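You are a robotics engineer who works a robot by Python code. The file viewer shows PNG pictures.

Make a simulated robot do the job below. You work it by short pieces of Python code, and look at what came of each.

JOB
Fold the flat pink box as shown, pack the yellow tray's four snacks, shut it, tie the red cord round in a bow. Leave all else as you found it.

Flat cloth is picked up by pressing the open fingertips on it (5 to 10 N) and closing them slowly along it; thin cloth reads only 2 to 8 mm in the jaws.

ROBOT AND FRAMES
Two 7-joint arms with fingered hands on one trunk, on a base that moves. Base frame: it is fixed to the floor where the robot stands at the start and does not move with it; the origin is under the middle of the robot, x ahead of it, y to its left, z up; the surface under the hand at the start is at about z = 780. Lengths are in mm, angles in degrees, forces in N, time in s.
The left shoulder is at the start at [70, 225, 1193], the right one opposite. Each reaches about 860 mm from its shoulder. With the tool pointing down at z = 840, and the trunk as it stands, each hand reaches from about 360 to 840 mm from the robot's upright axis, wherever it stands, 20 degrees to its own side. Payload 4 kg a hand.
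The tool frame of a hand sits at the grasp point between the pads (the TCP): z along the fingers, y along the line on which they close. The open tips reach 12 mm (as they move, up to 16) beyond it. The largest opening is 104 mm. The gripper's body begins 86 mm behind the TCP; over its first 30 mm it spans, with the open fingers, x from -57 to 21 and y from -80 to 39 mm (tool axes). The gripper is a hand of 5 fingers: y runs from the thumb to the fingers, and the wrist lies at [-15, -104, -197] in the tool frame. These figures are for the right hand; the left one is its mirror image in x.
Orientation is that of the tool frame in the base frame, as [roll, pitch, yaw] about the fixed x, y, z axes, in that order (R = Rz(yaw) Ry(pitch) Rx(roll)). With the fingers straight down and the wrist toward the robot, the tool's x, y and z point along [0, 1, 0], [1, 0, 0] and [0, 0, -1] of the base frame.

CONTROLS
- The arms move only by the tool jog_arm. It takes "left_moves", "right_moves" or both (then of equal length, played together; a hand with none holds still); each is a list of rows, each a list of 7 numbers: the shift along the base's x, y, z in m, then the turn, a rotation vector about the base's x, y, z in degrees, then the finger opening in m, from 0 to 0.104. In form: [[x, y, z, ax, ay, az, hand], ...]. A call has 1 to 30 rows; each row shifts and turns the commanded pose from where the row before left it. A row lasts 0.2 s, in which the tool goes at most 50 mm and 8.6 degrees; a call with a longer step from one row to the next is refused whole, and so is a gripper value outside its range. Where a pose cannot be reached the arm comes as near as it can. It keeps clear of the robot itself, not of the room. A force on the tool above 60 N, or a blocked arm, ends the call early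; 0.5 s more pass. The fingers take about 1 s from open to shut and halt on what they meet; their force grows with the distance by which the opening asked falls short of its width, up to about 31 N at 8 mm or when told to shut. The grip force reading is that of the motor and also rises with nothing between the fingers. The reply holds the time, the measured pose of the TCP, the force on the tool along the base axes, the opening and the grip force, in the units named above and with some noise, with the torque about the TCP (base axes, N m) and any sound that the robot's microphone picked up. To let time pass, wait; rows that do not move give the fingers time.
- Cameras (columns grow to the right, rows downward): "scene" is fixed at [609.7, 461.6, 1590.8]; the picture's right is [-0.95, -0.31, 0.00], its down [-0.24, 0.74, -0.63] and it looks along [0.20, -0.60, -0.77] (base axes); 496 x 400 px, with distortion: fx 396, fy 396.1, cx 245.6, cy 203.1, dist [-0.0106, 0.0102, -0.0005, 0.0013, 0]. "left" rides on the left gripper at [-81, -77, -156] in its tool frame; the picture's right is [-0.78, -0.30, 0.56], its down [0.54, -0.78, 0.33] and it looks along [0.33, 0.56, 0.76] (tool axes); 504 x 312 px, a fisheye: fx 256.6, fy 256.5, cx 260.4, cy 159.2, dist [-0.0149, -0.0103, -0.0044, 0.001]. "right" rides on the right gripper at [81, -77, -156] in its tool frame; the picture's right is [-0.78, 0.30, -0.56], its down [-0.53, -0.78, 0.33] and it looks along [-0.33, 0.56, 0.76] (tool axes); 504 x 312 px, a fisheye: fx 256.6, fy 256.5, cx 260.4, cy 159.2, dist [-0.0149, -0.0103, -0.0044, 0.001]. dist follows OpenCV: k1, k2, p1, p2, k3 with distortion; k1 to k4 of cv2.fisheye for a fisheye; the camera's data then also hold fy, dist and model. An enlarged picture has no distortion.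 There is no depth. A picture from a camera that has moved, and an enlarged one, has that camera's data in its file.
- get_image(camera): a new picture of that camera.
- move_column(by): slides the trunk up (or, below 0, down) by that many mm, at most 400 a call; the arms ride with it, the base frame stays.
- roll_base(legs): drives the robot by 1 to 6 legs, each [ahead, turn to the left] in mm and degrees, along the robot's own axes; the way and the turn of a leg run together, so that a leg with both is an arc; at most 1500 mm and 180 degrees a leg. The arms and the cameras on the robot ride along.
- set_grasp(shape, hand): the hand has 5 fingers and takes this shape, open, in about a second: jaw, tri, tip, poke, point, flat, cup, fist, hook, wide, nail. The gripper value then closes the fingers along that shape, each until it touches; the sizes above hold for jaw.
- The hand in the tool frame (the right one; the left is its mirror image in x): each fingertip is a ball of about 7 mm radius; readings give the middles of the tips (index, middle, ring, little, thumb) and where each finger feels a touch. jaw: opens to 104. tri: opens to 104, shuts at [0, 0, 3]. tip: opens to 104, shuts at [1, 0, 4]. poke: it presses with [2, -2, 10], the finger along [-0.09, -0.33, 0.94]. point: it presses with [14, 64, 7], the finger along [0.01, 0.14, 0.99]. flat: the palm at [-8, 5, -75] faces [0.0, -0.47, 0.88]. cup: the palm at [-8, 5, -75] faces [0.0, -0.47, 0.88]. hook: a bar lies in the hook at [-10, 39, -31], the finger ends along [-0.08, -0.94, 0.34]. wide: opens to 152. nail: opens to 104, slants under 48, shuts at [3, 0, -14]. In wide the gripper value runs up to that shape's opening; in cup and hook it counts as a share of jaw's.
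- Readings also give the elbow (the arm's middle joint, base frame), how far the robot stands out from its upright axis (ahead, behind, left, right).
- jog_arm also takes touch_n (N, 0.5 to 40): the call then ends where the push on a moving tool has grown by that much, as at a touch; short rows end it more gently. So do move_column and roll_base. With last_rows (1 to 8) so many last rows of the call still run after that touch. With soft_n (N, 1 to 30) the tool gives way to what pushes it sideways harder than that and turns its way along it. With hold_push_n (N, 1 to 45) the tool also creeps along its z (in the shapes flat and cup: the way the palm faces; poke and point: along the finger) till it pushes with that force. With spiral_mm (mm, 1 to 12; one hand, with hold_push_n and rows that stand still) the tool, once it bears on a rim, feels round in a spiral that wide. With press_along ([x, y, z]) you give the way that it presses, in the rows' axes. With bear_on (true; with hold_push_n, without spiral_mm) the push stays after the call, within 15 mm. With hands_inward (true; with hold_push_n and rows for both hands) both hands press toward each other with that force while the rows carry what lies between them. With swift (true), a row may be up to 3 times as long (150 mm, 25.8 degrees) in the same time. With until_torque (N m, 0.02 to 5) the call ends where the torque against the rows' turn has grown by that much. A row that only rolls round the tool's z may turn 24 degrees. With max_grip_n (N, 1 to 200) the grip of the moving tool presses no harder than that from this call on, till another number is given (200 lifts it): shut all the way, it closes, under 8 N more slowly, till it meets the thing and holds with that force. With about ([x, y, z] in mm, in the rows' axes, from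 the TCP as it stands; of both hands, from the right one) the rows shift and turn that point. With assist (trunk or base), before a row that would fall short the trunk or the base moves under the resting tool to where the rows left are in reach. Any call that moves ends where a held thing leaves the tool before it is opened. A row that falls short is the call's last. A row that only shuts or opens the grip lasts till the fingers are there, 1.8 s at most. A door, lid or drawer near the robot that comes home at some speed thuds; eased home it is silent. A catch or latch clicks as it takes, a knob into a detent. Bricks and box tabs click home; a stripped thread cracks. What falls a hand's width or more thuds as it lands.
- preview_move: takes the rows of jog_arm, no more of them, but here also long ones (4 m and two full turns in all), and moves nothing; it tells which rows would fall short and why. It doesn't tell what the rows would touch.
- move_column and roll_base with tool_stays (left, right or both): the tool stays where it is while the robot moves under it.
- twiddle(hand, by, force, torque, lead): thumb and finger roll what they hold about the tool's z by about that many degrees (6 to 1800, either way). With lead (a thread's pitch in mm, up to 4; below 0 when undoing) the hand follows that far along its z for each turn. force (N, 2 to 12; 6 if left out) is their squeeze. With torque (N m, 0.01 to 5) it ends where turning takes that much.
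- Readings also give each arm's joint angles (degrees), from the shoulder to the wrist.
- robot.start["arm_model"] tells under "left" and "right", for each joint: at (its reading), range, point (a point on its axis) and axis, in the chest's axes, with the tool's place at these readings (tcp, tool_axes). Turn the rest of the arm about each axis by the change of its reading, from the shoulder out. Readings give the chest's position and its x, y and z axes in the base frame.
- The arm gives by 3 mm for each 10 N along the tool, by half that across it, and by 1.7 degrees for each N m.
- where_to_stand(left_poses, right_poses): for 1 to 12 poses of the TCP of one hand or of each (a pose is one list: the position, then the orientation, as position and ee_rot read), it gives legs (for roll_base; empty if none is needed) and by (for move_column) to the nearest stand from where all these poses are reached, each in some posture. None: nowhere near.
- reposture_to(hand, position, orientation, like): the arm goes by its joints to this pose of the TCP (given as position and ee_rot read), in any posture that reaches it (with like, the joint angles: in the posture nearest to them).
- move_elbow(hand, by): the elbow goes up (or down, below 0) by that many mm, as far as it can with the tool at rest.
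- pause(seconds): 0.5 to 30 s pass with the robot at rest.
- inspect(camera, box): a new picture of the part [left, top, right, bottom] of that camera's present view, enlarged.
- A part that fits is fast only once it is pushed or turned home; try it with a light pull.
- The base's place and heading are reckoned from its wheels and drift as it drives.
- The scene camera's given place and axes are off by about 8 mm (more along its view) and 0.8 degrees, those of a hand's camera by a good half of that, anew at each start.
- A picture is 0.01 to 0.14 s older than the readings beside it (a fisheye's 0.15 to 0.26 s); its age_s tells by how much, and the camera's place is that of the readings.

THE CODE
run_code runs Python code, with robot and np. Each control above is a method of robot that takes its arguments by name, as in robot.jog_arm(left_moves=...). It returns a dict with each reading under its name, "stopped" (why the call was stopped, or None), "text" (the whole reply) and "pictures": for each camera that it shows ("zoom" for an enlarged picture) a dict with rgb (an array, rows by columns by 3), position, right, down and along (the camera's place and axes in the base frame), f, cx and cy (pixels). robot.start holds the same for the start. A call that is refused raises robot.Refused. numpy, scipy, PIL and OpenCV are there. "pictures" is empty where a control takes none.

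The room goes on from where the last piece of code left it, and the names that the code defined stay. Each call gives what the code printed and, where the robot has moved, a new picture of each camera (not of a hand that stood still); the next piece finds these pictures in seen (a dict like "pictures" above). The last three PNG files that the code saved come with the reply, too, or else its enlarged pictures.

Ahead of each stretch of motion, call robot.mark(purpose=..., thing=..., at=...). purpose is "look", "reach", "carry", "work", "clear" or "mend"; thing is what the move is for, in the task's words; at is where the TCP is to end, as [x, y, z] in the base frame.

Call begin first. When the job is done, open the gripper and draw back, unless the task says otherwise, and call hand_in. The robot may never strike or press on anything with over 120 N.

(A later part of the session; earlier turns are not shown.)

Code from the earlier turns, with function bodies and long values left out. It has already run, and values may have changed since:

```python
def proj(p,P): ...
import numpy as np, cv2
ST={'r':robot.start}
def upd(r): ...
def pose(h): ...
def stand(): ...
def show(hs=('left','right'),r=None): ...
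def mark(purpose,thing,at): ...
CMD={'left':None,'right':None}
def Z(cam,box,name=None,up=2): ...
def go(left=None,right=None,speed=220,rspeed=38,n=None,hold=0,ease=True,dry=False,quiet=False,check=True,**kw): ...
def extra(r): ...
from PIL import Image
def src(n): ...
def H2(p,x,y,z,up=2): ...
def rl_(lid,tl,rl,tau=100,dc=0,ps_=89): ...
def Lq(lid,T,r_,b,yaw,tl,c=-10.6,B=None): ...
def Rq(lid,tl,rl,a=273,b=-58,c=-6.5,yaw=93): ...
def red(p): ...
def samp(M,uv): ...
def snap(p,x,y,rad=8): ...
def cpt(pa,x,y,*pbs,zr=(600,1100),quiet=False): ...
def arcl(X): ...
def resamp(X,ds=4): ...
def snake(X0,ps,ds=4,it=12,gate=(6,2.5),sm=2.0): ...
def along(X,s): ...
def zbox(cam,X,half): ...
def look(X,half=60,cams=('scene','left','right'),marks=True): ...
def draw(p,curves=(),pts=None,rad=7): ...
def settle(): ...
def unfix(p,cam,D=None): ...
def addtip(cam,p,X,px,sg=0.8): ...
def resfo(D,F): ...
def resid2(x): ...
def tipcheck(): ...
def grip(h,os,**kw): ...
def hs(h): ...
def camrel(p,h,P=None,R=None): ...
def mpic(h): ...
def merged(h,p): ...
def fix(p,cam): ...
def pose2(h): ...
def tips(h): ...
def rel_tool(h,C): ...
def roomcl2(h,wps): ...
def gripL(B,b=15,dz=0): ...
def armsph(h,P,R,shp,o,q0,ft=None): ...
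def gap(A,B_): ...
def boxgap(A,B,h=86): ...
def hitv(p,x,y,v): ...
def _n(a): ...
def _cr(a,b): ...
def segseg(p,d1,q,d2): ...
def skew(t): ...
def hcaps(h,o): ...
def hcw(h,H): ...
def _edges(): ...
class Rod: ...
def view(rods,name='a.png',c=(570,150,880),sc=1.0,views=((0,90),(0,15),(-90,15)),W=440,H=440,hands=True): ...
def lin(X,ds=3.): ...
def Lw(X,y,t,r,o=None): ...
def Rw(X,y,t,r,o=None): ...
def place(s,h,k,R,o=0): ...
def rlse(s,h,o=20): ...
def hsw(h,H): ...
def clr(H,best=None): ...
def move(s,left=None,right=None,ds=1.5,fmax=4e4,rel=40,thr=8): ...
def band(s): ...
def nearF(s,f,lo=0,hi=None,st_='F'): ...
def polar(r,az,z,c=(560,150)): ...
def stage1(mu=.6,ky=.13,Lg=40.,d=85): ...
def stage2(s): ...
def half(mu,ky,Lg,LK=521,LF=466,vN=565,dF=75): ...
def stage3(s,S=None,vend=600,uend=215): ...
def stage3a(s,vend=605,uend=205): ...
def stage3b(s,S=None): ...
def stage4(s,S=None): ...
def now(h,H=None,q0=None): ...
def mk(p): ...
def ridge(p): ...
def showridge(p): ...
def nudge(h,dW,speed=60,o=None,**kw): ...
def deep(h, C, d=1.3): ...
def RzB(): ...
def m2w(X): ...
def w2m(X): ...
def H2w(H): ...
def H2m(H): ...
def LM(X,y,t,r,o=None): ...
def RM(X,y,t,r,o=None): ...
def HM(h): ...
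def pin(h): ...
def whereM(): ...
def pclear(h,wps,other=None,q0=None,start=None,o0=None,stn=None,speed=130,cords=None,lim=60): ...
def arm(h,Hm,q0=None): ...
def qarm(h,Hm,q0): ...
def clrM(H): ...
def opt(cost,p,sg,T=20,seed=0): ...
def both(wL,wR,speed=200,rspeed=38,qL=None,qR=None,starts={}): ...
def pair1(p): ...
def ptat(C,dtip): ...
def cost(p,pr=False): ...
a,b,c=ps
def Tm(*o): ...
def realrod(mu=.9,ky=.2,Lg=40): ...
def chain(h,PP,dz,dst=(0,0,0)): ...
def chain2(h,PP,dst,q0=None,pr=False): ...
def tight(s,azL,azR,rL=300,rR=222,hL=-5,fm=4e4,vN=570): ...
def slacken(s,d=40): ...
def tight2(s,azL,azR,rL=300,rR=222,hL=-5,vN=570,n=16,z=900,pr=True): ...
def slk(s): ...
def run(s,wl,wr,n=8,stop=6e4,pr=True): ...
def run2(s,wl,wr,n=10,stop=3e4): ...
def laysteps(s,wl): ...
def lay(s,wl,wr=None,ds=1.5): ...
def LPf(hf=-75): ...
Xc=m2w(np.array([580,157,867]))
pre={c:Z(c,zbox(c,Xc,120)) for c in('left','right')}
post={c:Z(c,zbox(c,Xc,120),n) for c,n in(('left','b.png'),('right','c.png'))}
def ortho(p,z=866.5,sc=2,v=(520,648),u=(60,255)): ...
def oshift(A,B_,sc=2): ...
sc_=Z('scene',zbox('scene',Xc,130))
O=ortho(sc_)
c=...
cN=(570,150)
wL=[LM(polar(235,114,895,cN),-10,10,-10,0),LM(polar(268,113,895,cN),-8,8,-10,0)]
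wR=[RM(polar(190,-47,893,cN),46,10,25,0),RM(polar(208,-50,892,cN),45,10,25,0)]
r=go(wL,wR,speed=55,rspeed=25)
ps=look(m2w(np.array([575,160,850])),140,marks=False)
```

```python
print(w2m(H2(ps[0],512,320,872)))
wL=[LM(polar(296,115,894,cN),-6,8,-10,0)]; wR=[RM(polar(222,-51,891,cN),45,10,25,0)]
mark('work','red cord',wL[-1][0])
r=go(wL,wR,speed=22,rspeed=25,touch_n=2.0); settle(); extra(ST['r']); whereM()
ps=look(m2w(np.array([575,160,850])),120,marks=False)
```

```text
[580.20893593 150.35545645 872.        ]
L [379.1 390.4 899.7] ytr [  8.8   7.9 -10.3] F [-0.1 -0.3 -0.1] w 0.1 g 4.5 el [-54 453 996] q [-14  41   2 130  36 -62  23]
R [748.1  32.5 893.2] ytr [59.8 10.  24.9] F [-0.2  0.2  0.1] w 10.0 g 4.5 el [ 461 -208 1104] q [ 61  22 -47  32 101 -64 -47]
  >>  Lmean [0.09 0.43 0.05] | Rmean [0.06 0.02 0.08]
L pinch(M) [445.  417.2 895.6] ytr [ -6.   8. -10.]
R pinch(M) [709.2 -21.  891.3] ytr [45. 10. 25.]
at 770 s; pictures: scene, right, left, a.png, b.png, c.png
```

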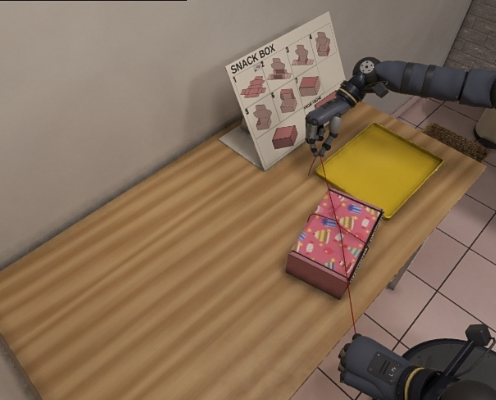

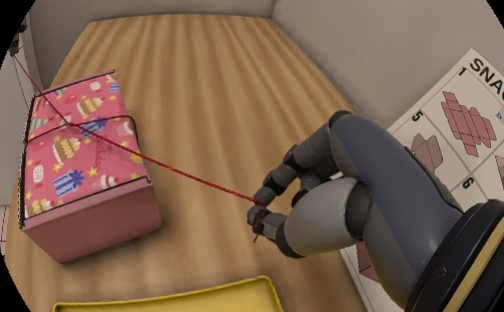

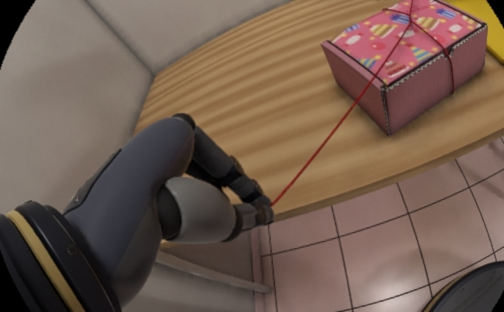

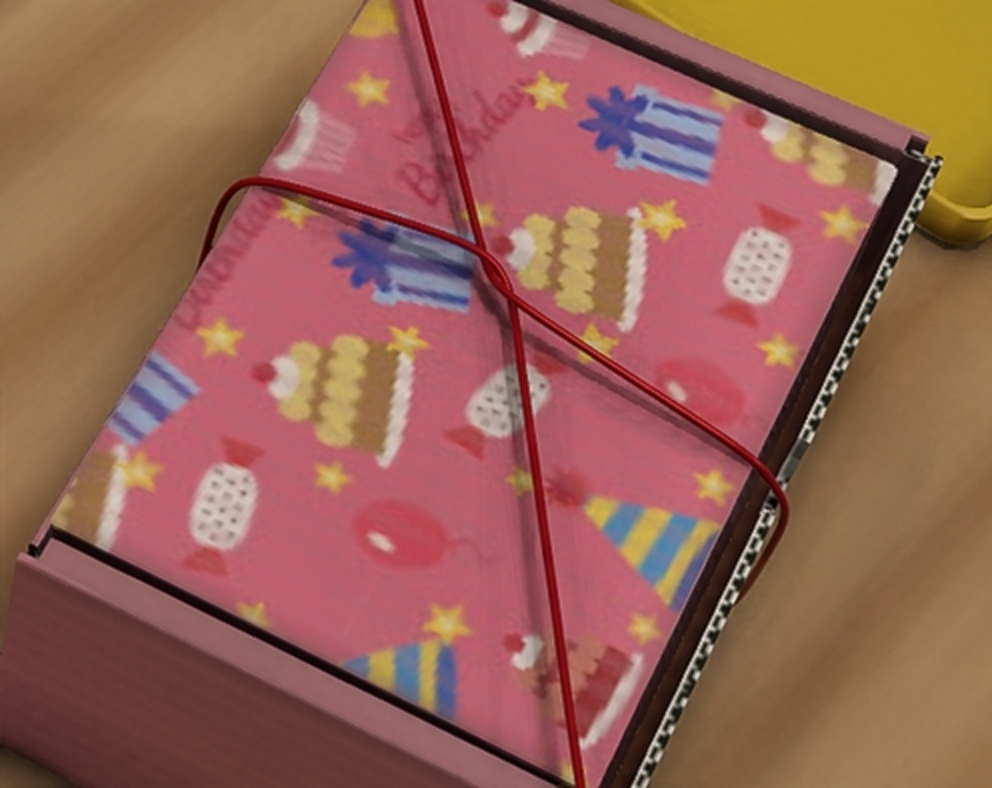

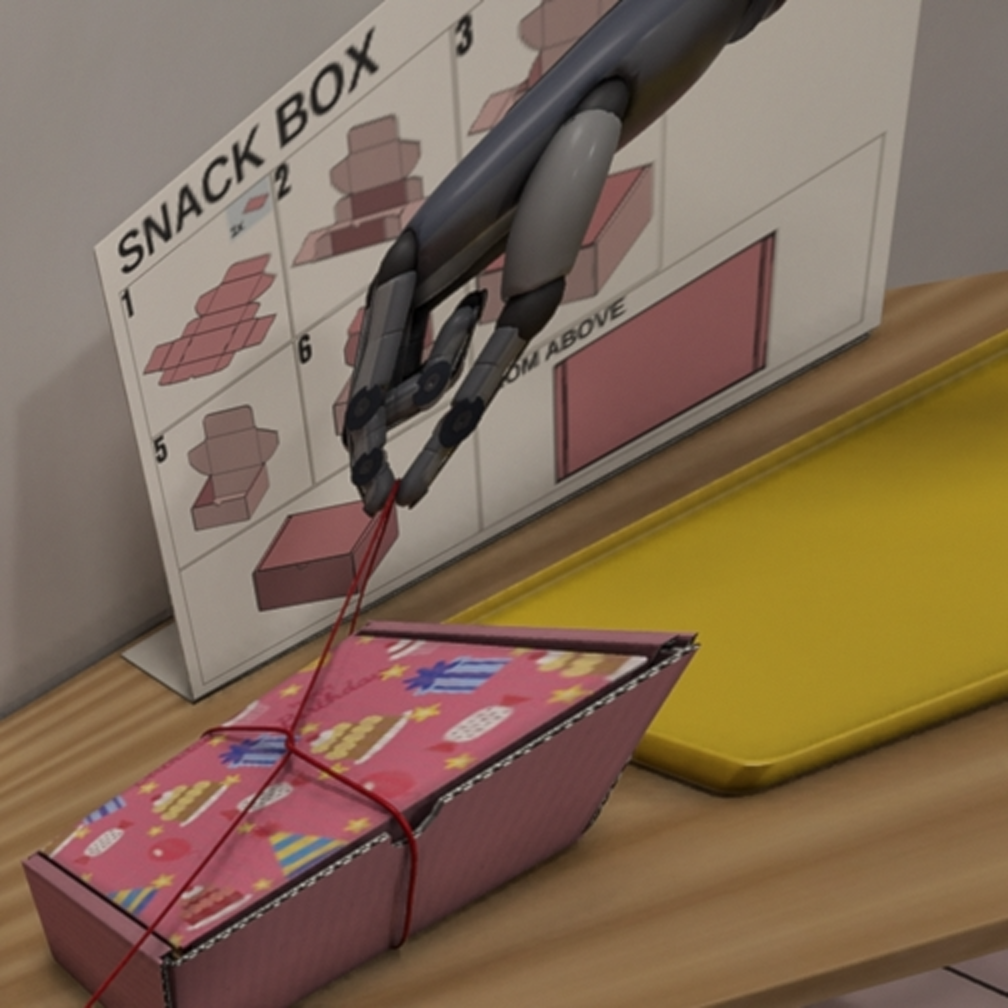

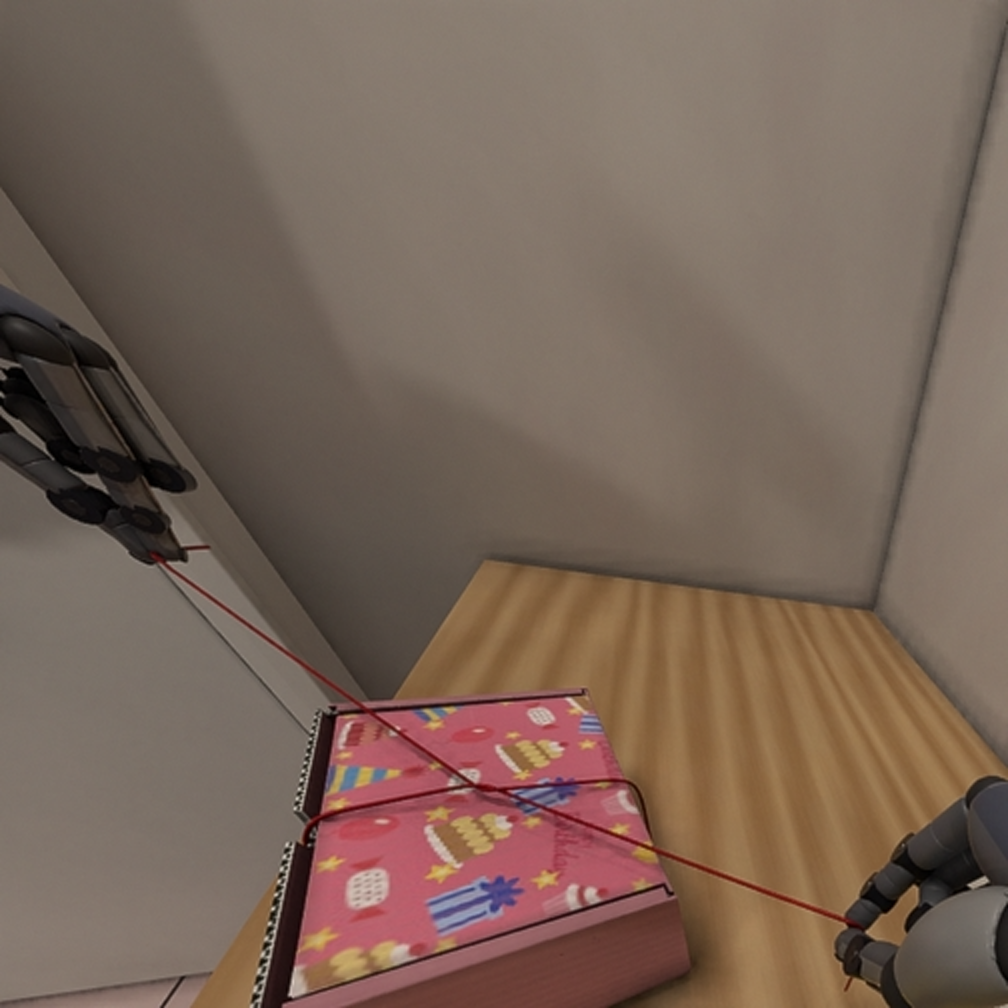

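```python
print(w2m(H2(ps[0],497,275,878)))
Nn=np.array([585,149,878]); pl,pr=pin('left'),pin('right')
wL=[LM(pl+(pl-Nn)/_n(pl-Nn)*10+[-5,-2,-3],-6,8,-10,0)]; wR=[RM(pr+(pr-Nn)/_n(pr-Nn)*6+[-5,-3,-3],45,10,25,0)]
mark('work','red cord',wL[-1][0])
r=go(wL,wR,speed=9,rspeed=25,touch_n=1.5,ease=False); upd(robot.pause(seconds=1.0)); extra(ST['r']); whereM()
ps=look(m2w(np.array([575,160,850])),120,marks=False)
```

```text
[586.5712029  148.36102155 878.        ]
L [368.7 393.7 896.4] ytr [ 8.9  8.1 -9.9] F [-0.4  0.   0.2] w 0.1 g 4.4 el [ -71  453 1003] q [-18  42   4 131  36 -60  22]
R [749.1  24.4 890.3] ytr [59.8 10.  24.9] F [ 0.7 -0.1 -1. ] w 10.0 g 4.4 el [ 462 -213 1102] q [ 61  22 -46  31 102 -65 -48]
  >>  Lmean [0.37 0.08 0.27] | Rmean [0.04 0.22 0.13]
L pinch(M) [435.1 424.2 892.7] ytr [ -6.   8. -10.]
R pinch(M) [708.5 -27.4 887.9] ytr [45. 10. 25.]
at 773 s; pictures: scene, right, left, a.png, b.png, c.png
```

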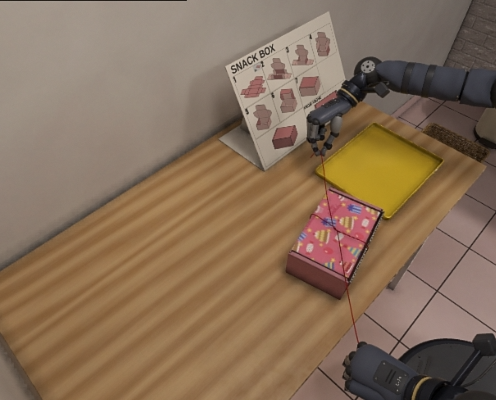

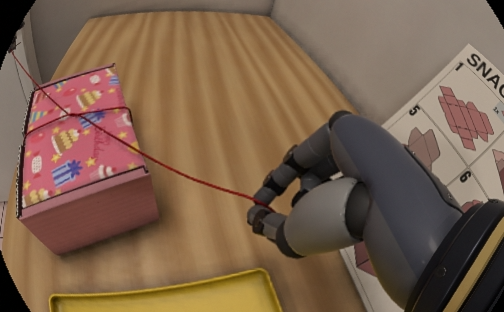

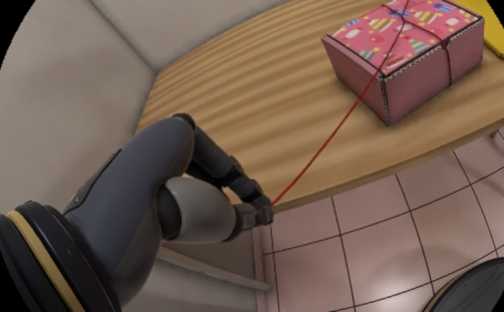

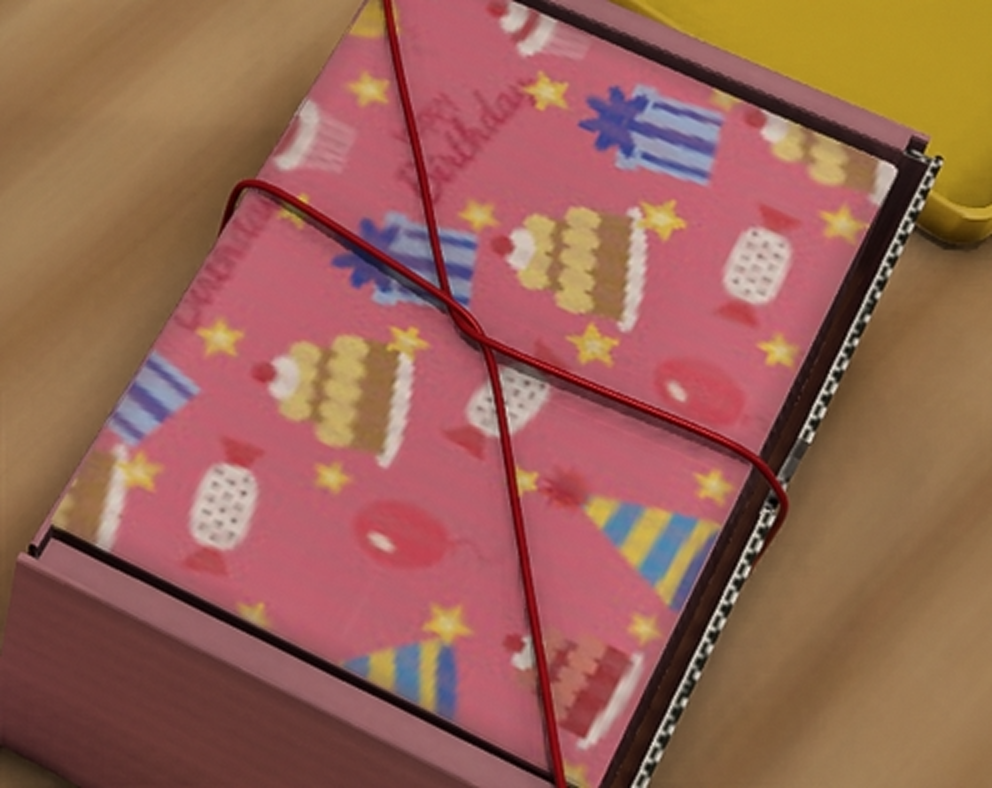

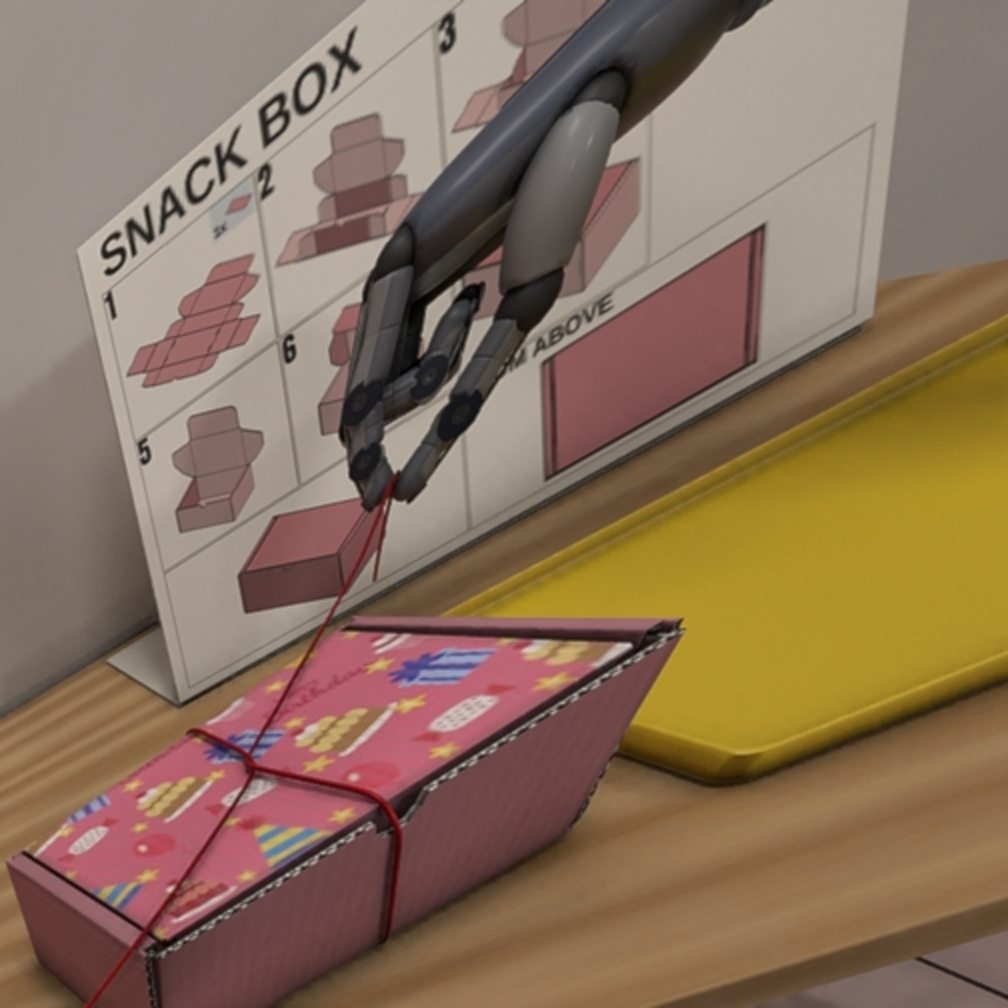

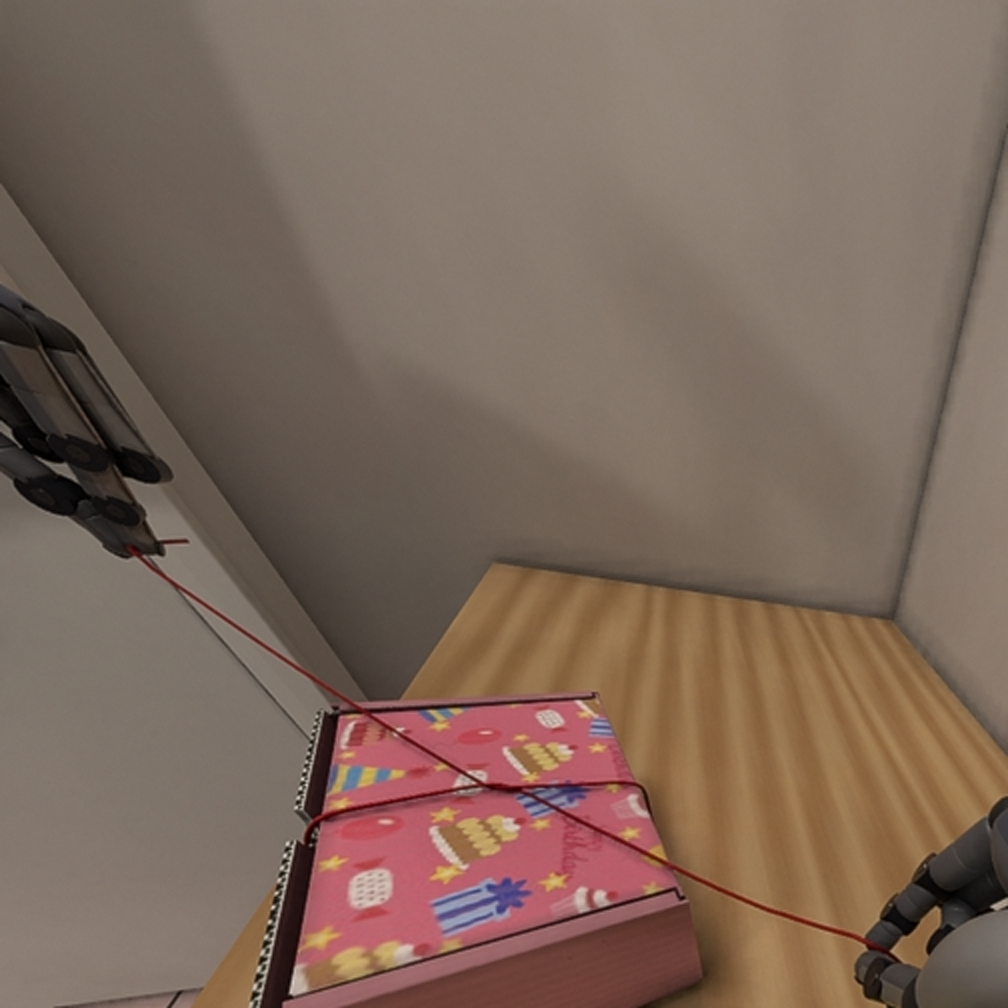

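```python
XR=m2w(pin('right')); XL=m2w(pin('left'))
a=Z('scene',zbox('scene',XR+[0,0,-20],60),'a.png'); b=Z('left',zbox('left',XR+[0,0,-20],70),'b.png'); c=Z('right',zbox('right',XR,45),'c.png')
for p,n in((a,'a.png'),(b,'b.png'),(c,'c.png')): p['name']=n
print(ST['r']['right_fingertips'],ST['r'].get('right_touch'),ST['r']['text'][-900:])
```

```text
Traceback (most recent call last):
  File "code441", line 2, in <module>
    a=Z('scene',zbox('scene',XR+[0,0,-20],60),'a.png'); b=Z('left',zbox('left',XR+[0,0,-20],70),'b.png'); c=Z('right',zbox('right',XR,45),'c.png')
                                                          ~^^^^^^^^^^^^^^^^^^^^^^^^^^^^^^^^^^^^^^^^^^^^^
  File "code14", line 12, in Z
    def Z(cam,box,name=None,up=2): return fix(toW(zoom(cam,box,name,up)),cam)
                                                  ~~~~^^^^^^^^^^^^^^^^^
  File "code2", line 2, in zoom
    r=robot.inspect(camera=cam,box=[int(b) for b in box]); p=r['pictures']['zoom']
Refused: -2 is not a number from 0 to 312
at 773 s; pictures: a.png
```

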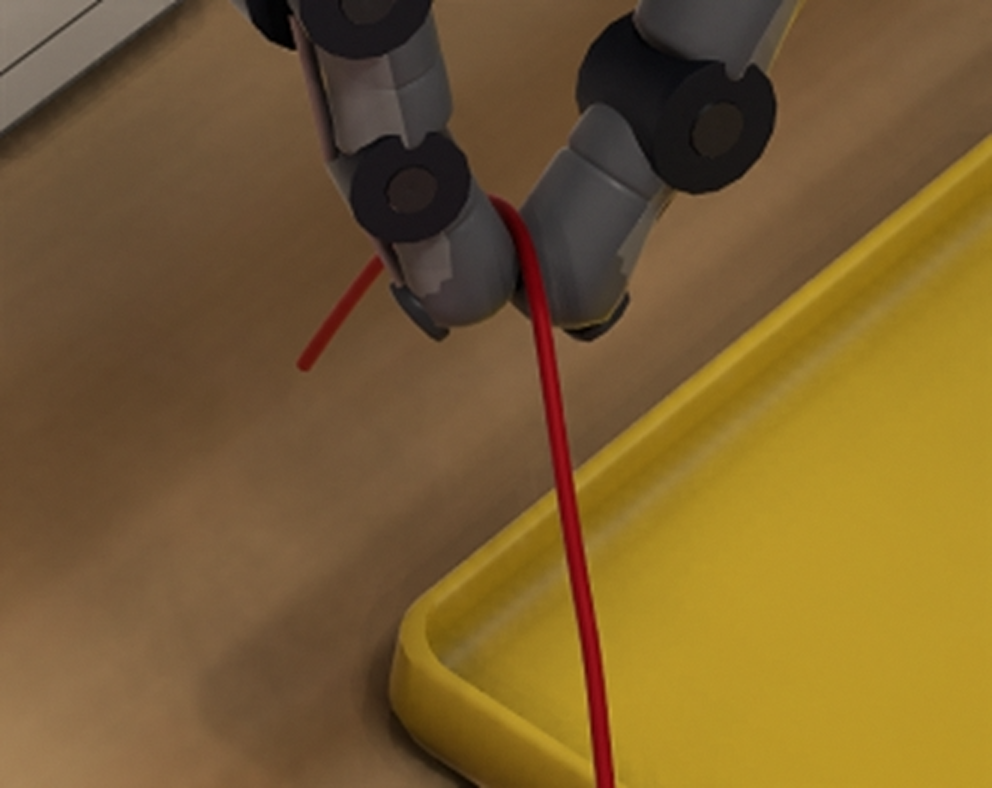

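```python
b=Z('left',[385,0,450,45],'b.png'); c=Z('right',zbox('right',XR,35),'c.png'); a=Z('scene',zbox('scene',XR+[0,0,-10],45),'a.png')
for p,n,cm in((a,'a.png','scene'),(b,'b.png','left'),(c,'c.png','right')): p['name']=n; p['cam']=cm
print(ST['r']['right_fingertips'],ST['r']['text'][-1500:])
```

```text
[[2.7, 7.6, 1.7], [-8.4, -5.0, -54.1], [-24.8, -5.8, -61.6], [-37.0, -6.2, -66.0], [0.8, -6.6, 0.8]] time: 772.8
left_position: [504.2, 192.2, 896.6]
left_ee_rot: [171.9, 9.9, 72.9]
left_ft_force: [0.3, -0.8, 0.3]
left_mean force: [0.37, -0.09, 0.27]
left_moment: [0.02, -0.01, -0.01]
left_gripper_width: 0.1
left_grasp_force: 3.9
left_shape: tip
left_fingertips: [[-1.9, 4.2, 3.6], [8.6, -2.1, -55.2], [25.4, -5.7, -62.0], [36.9, -6.1, -67.8], [0.9, -3.6, 3.8]]
left_joint angles: [-18.0, 41.5, 4.0, 130.8, 35.9, -59.7, 22.5]
left_elbow: [134.5, 438.1, 1003.2]
right_position: [684.1, -306.2, 890.4]
right_ee_rot: [170.0, -24.9, 123.8]
right_ft_force: [0.0, -0.2, 0.5]
right_mean force: [0.13, 0.18, 0.13]
right_moment: [-0.01, -0.01, 0.02]
right_gripper_width: 10.0
right_grasp_force: 3.7
right_shape: tip
right_fingertips: [[2.7, 7.6, 1.7], [-8.4, -5.0, -54.1], [-24.8, -5.8, -61.6], [-37.0, -6.2, -66.0], [0.8, -6.6, 0.8]]
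right_joint angles: [60.7, 22.1, -46.3, 30.9, 101.6, -64.9, -48.3]
right_elbow: [318.7, -392.4, 1101.4]
trunk travel left (down, up): [-740.0, 200.0]
robot x, y, heading: [40.9, 0.3, -10.6]
stands out: [761.0, 270.0, 523.0, 410.0]
chest position: [39.5, 2.9, 1243.2]
chest axes: [[0.9831, -0.183, -0.0001], [0.183, 0.9831, 0.0], [0.0001, 0.0, 1.0]]
at 773 s; pictures: b.png, c.png, a.png
```

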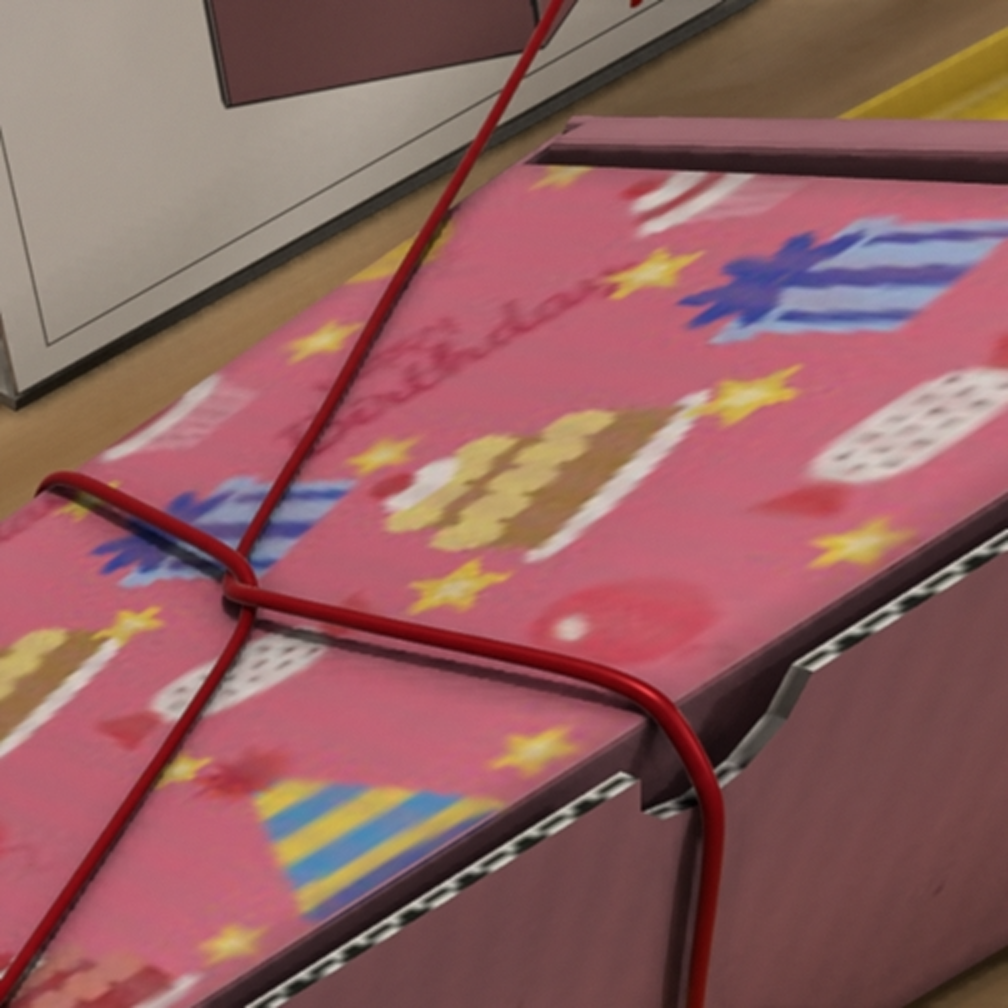

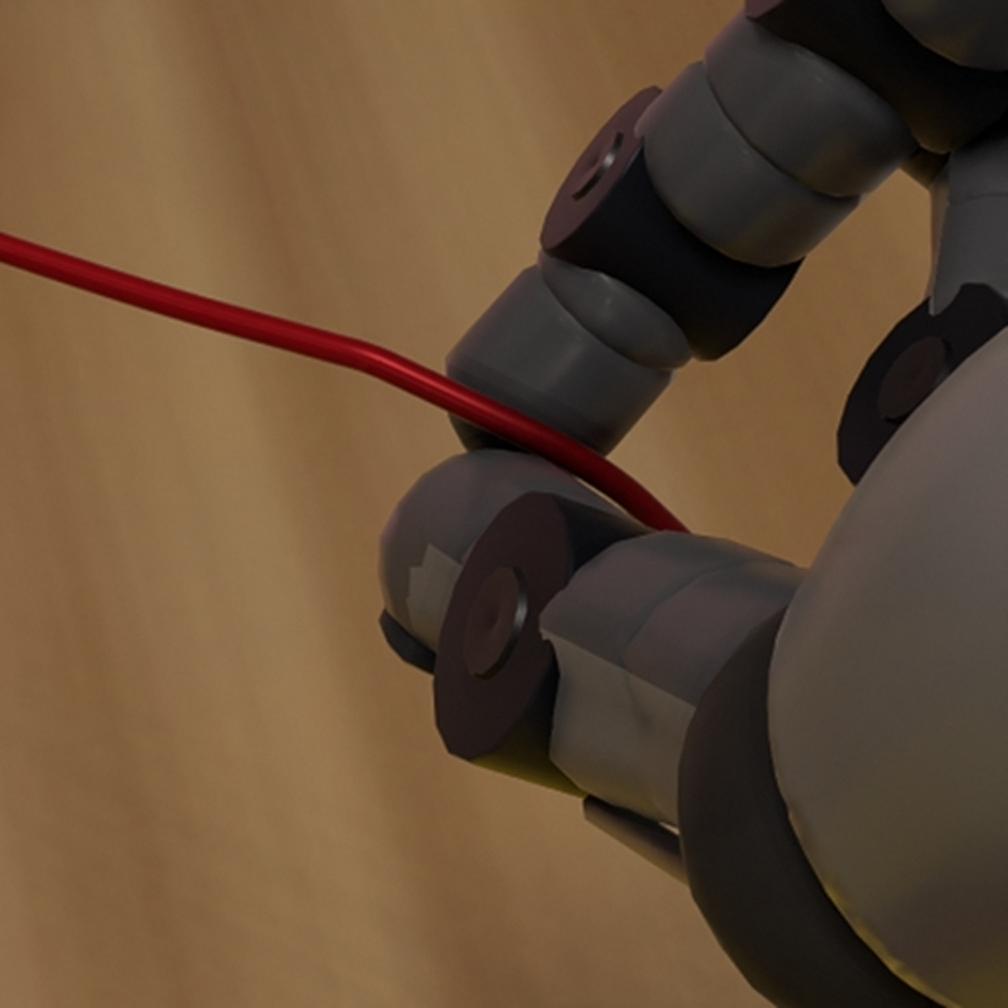

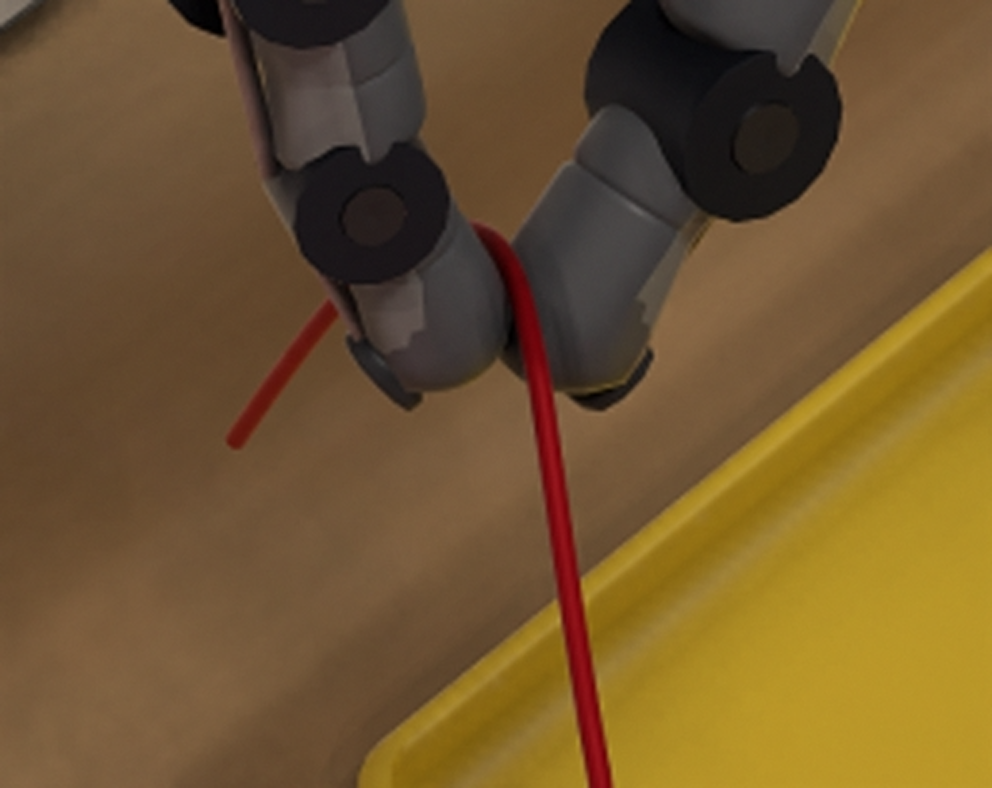

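```python
c2=Z('right',zbox('right',XR+[0,0,-20],70),'c.png'); b2=Z('left',[340,0,440,60],'b.png'); c2['name']='c.png'; c2['cam']='right'; draw(c2)
print(w2m(H2(ps[0],467,320,871)))
```

```text
[588.4017338  158.65306527 871.        ]
at 773 s; pictures: b.png, c.png
```

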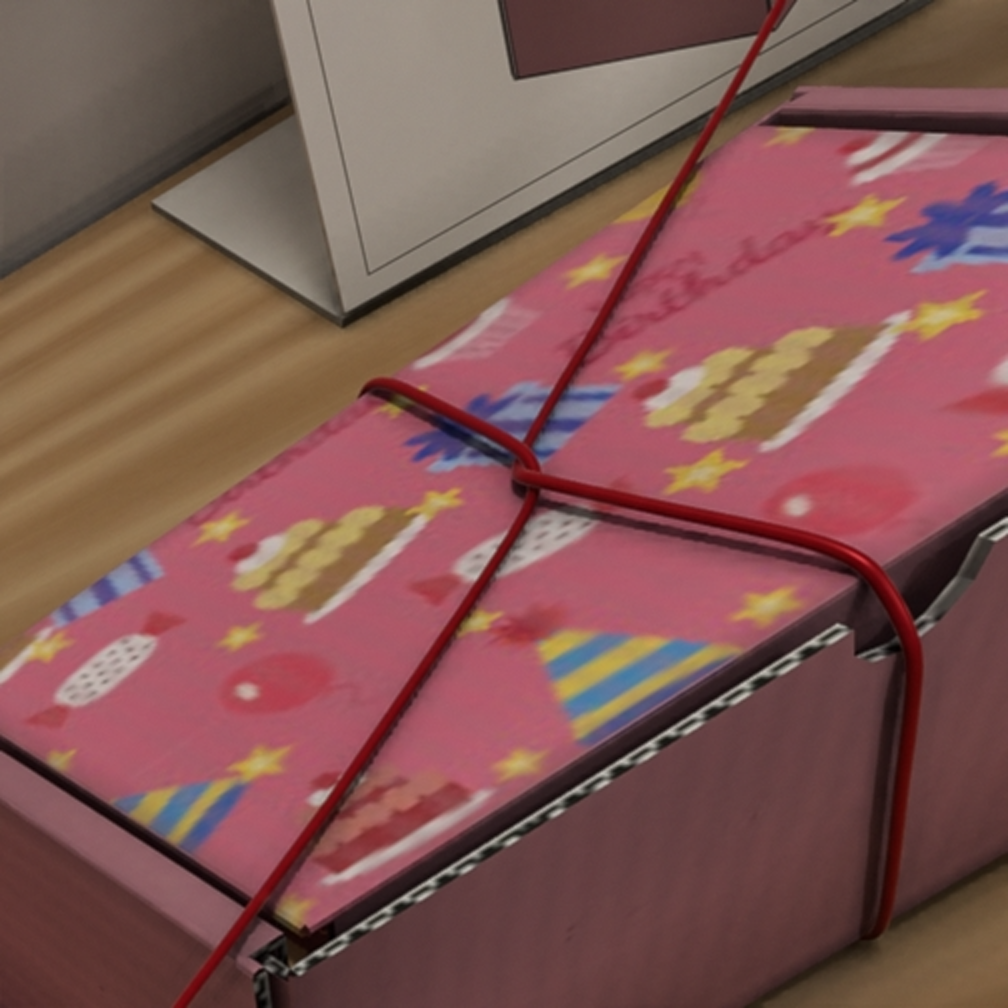

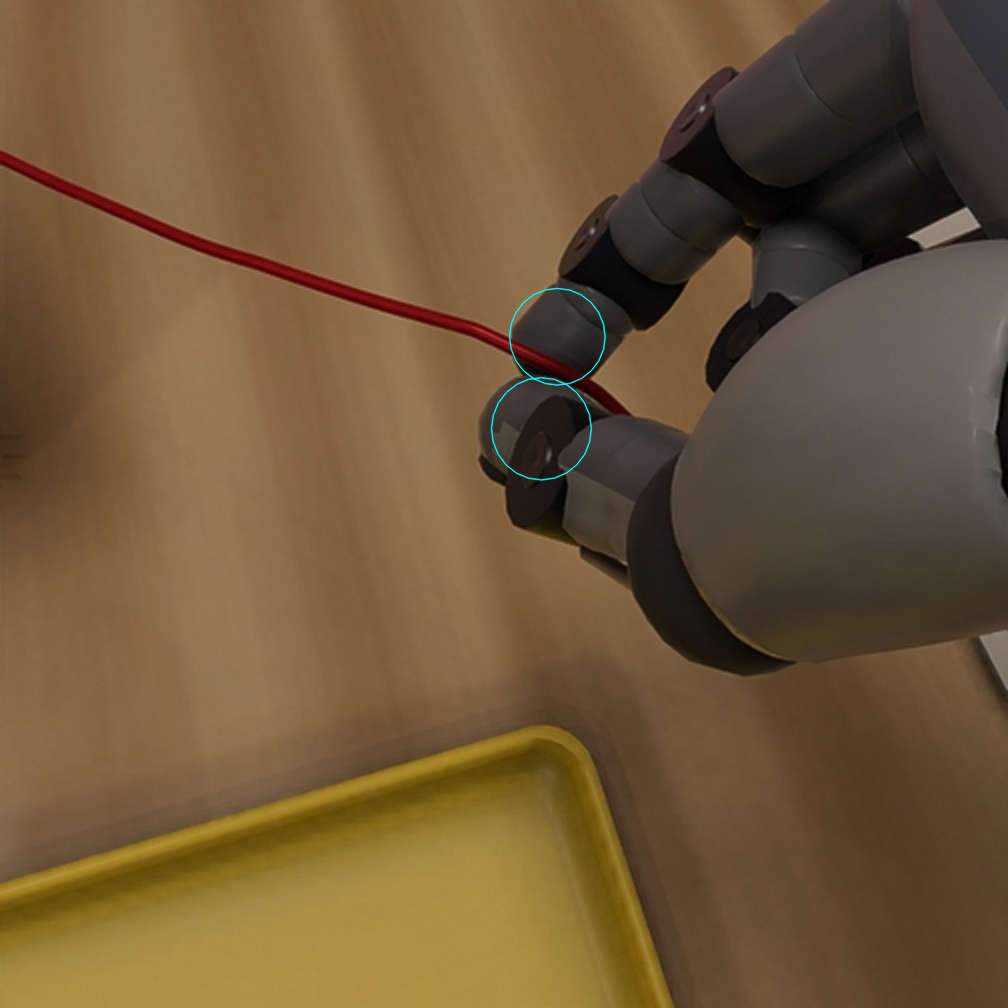

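```python
Xt=Tm((a,235,442),(ps[1],376,580)); Xp=Tm((a,492,235),(c2,565,372)); print('tail',_n(Xt-Xp))
P,R=pose2('right'); print('in tool',((Xp-P)@R).round(1),((Xt-P)@R).round(1))
C0=np.array([m2w(np.array([595,153,869.])),m2w(np.array([650,70,868.])),m2w(np.array([680,20,875.])),Xp,Xt]); 
aa=Z('scene',zbox('scene',m2w(np.array([670,40,870.])),110),'a.png'); cc=Z('right',zbox('right',m2w(np.array([660,50,870.])),110),'c.png'); aa['w']=.4
C1=snake(C0,[aa,cc,ps[1]],gate=(8,2.5),it=16); print(w2m(C1).round()[::4])
```

```text
[744. -59. 829.] [0.4 0.4]
[712. -28. 895.] [2.2 2.2]
tail 79.57611280218441
in tool [ 0.9  2.3 -4.1] [-67.1  -3.8  36.7]
len 302 seen [52 60 48] of 79 rms [0.64 0.84 1.  ]
[[596. 154. 869.]
 [604. 138. 870.]
 [614. 125. 869.]
 [622. 112. 869.]
 [631. 100. 870.]
 [639.  87. 870.]
 [646.  74. 870.]
 [654.  62. 873.]
 [662.  49. 876.]
 [672.  35. 877.]
 [682.  20. 878.]
 [693.   5. 880.]
 [701.  -8. 887.]
 [707. -20. 893.]
 [712. -29. 893.]
 [718. -38. 889.]
 [725. -45. 879.]
 [731. -52. 867.]
 [737. -57. 852.]
 [742. -61. 837.]]
at 773 s; pictures: a.png, c.png
```

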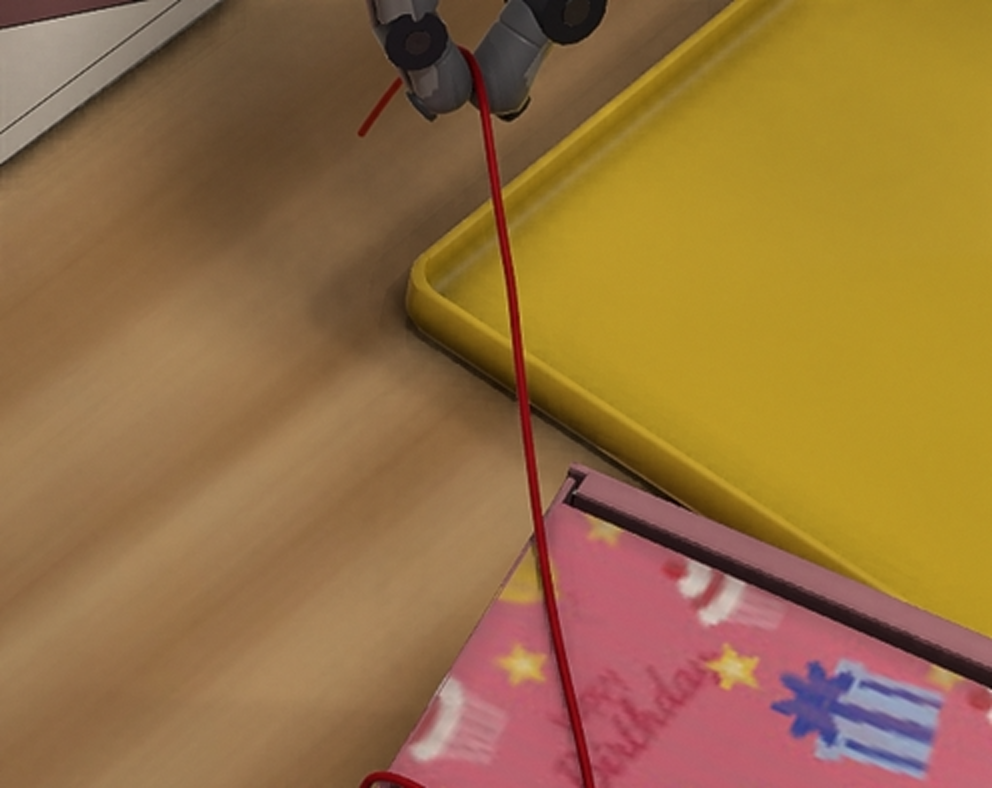

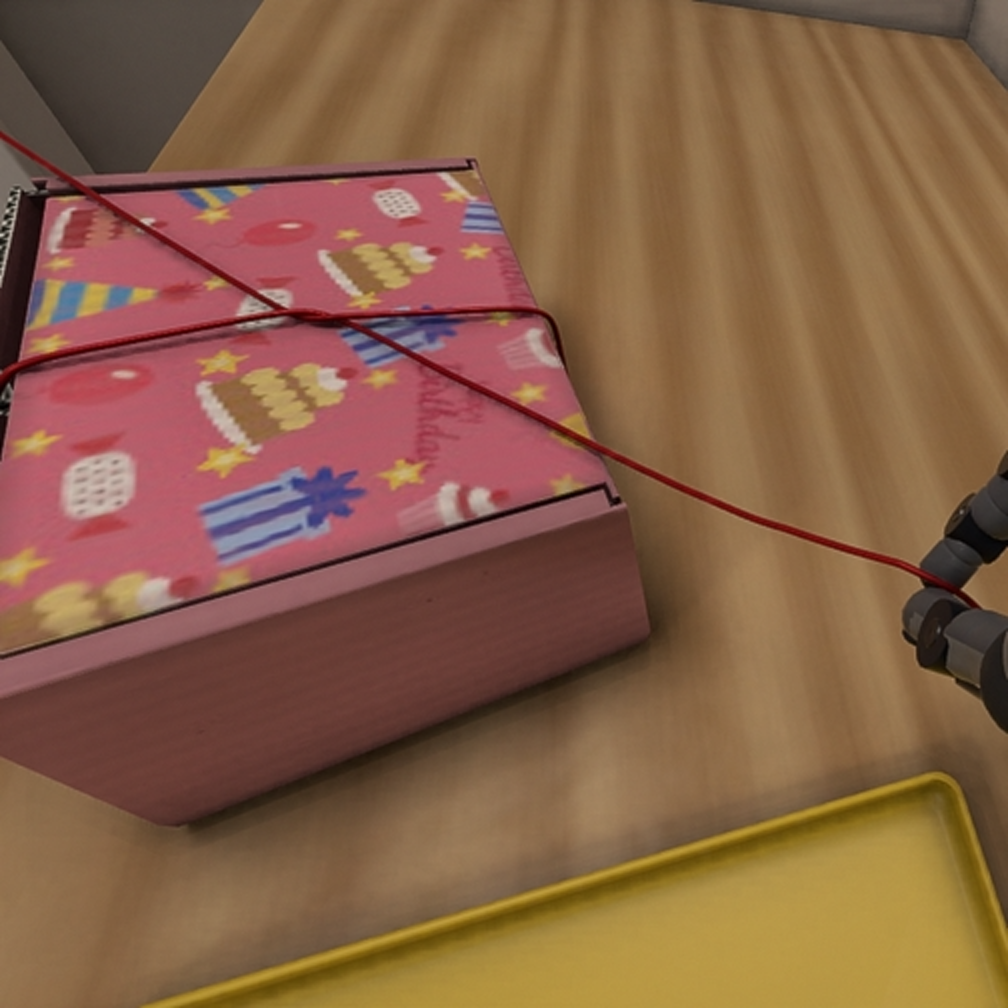

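```python
def snug(mu=.9,ky=.2,Lg=40,N=(588,158),tw=17,dF=82):
    A=np.array([N[0]-tw/2,N[1]+3,869.7]); Bq=np.array([N[0]+tw/2,N[1]-3,869.7]); ax=(Bq-A)/_n(Bq-A); lf=np.cross([0,0,1],ax); th=np.linspace(0,2*np.pi,25); c=A+np.outer(th/(2*np.pi),Bq-A); off=(-np.outer(np.cos(th),lf)+np.outer(np.sin(th),[0,0,1]))*1.7
    PRp=pin('right'); PLp=pin('left'); d=np.array([.55,-.65,-.5])
    F_=np.r_[[[517,142,781.3],[505,143,781.3],[501,145,788],[501,158,858],[507,161,869]],c+off,[[650,70,872],PRp-d*8,PRp,PRp+d*20,PRp+d*20+np.array([.35,-.25,-.9])*(dF-20)]]
    dl=HM('left')[1]@np.array([.97,0,-.2]); K_=np.r_[[[642,153,781.3],[653,153,781.3],[657,152,788],[657,146,860],[651,146,869]],(c-off)[::-1],[[520,268,873],PLp-dl*10,PLp,PLp+dl*29]]
    s=Rod(lin(F_,1.5),lin(K_,1.5),mu=mu,mus=mu,ky=9,Lg=Lg); place(s,'left',s.idx('K',29),HM('left')[1]); place(s,'right',s.idx('F',dF),HM('right')[1]); s.ky=ky
    (PL_,RL_,_),(PR_,RR_,_)=s.H['left'],s.H['right']; s.relax(10)
    s.move(left=[(PL_+np.array([-.5,.86,0])*15,RL_,0)],right=[(PR_+np.array([.55,-.83,0])*15,RR_,0)],fmax=2.5e4,ds=.5,rel=3); s.move(left=[(PL_,RL_,0)],right=[(PR_,RR_,0)],rel=40); print(arcl(F_)[-1],arcl(K_)[-1],slk(s)); return s
s1=snug()
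WRk=[Rw(polar(212,-52,900,(588,158)),45,10,25),Rw(polar(210,-50,905,(588,158)),45,10,25),Rw(polar(205,-48,915,(588,158)),42,10,25)]
V=[[((460,320,1000),-15,0,-10),((465,165,1035),-20,0,-10),((450,160,930),-25,0,-10),((455,220,895),-45,5,-10),((520,228,895),-67,10,-10),((595,215,882),-75,10,-25)],
   [((450,320,960),-15,0,-10),((440,160,985),-20,0,-10),((440,160,915),-25,0,-10),((455,222,895),-45,5,-10),((520,230,895),-67,10,-10),((585,218,882),-75,10,-25)],
   [((460,330,1020),-15,0,-10),((470,165,1090),-20,0,-10),((450,160,930),-25,0,-10),((455,225,895),-45,5,-10),((520,235,895),-67,10,-10),((585,222,882),-75,10,-25)]]
S3=[lay(s1,v,WRk) for v in V]
view(S3,W=400,H=300,sc=1.1,c=(560,170,860))
```

```text
left grab at [435. 426. 893.] tip dir in tool [ 0.98  0.   -0.2 ]
right grab at [709. -28. 888.] tip dir in tool [-0.99 -0.09  0.08]
taut at 18 / 30 {'left': array([431., 435., 896.]), 'right': array([715., -37., 891.])}
494.6765981869547 508.5043489257275 (8, 2, [587, 157, 870])
(12, 7, [582, 155, 869]) loop u 198.0 245.0 v 468.0 z 837.0
(12, 7, [586, 154, 869]) loop u 191.0 232.0 v 470.0 z 838.0
(14, 6, [557, 160, 870]) loop u 169.0 231.0 v 469.0 z 824.0
at 773 s; pictures: a.png
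```

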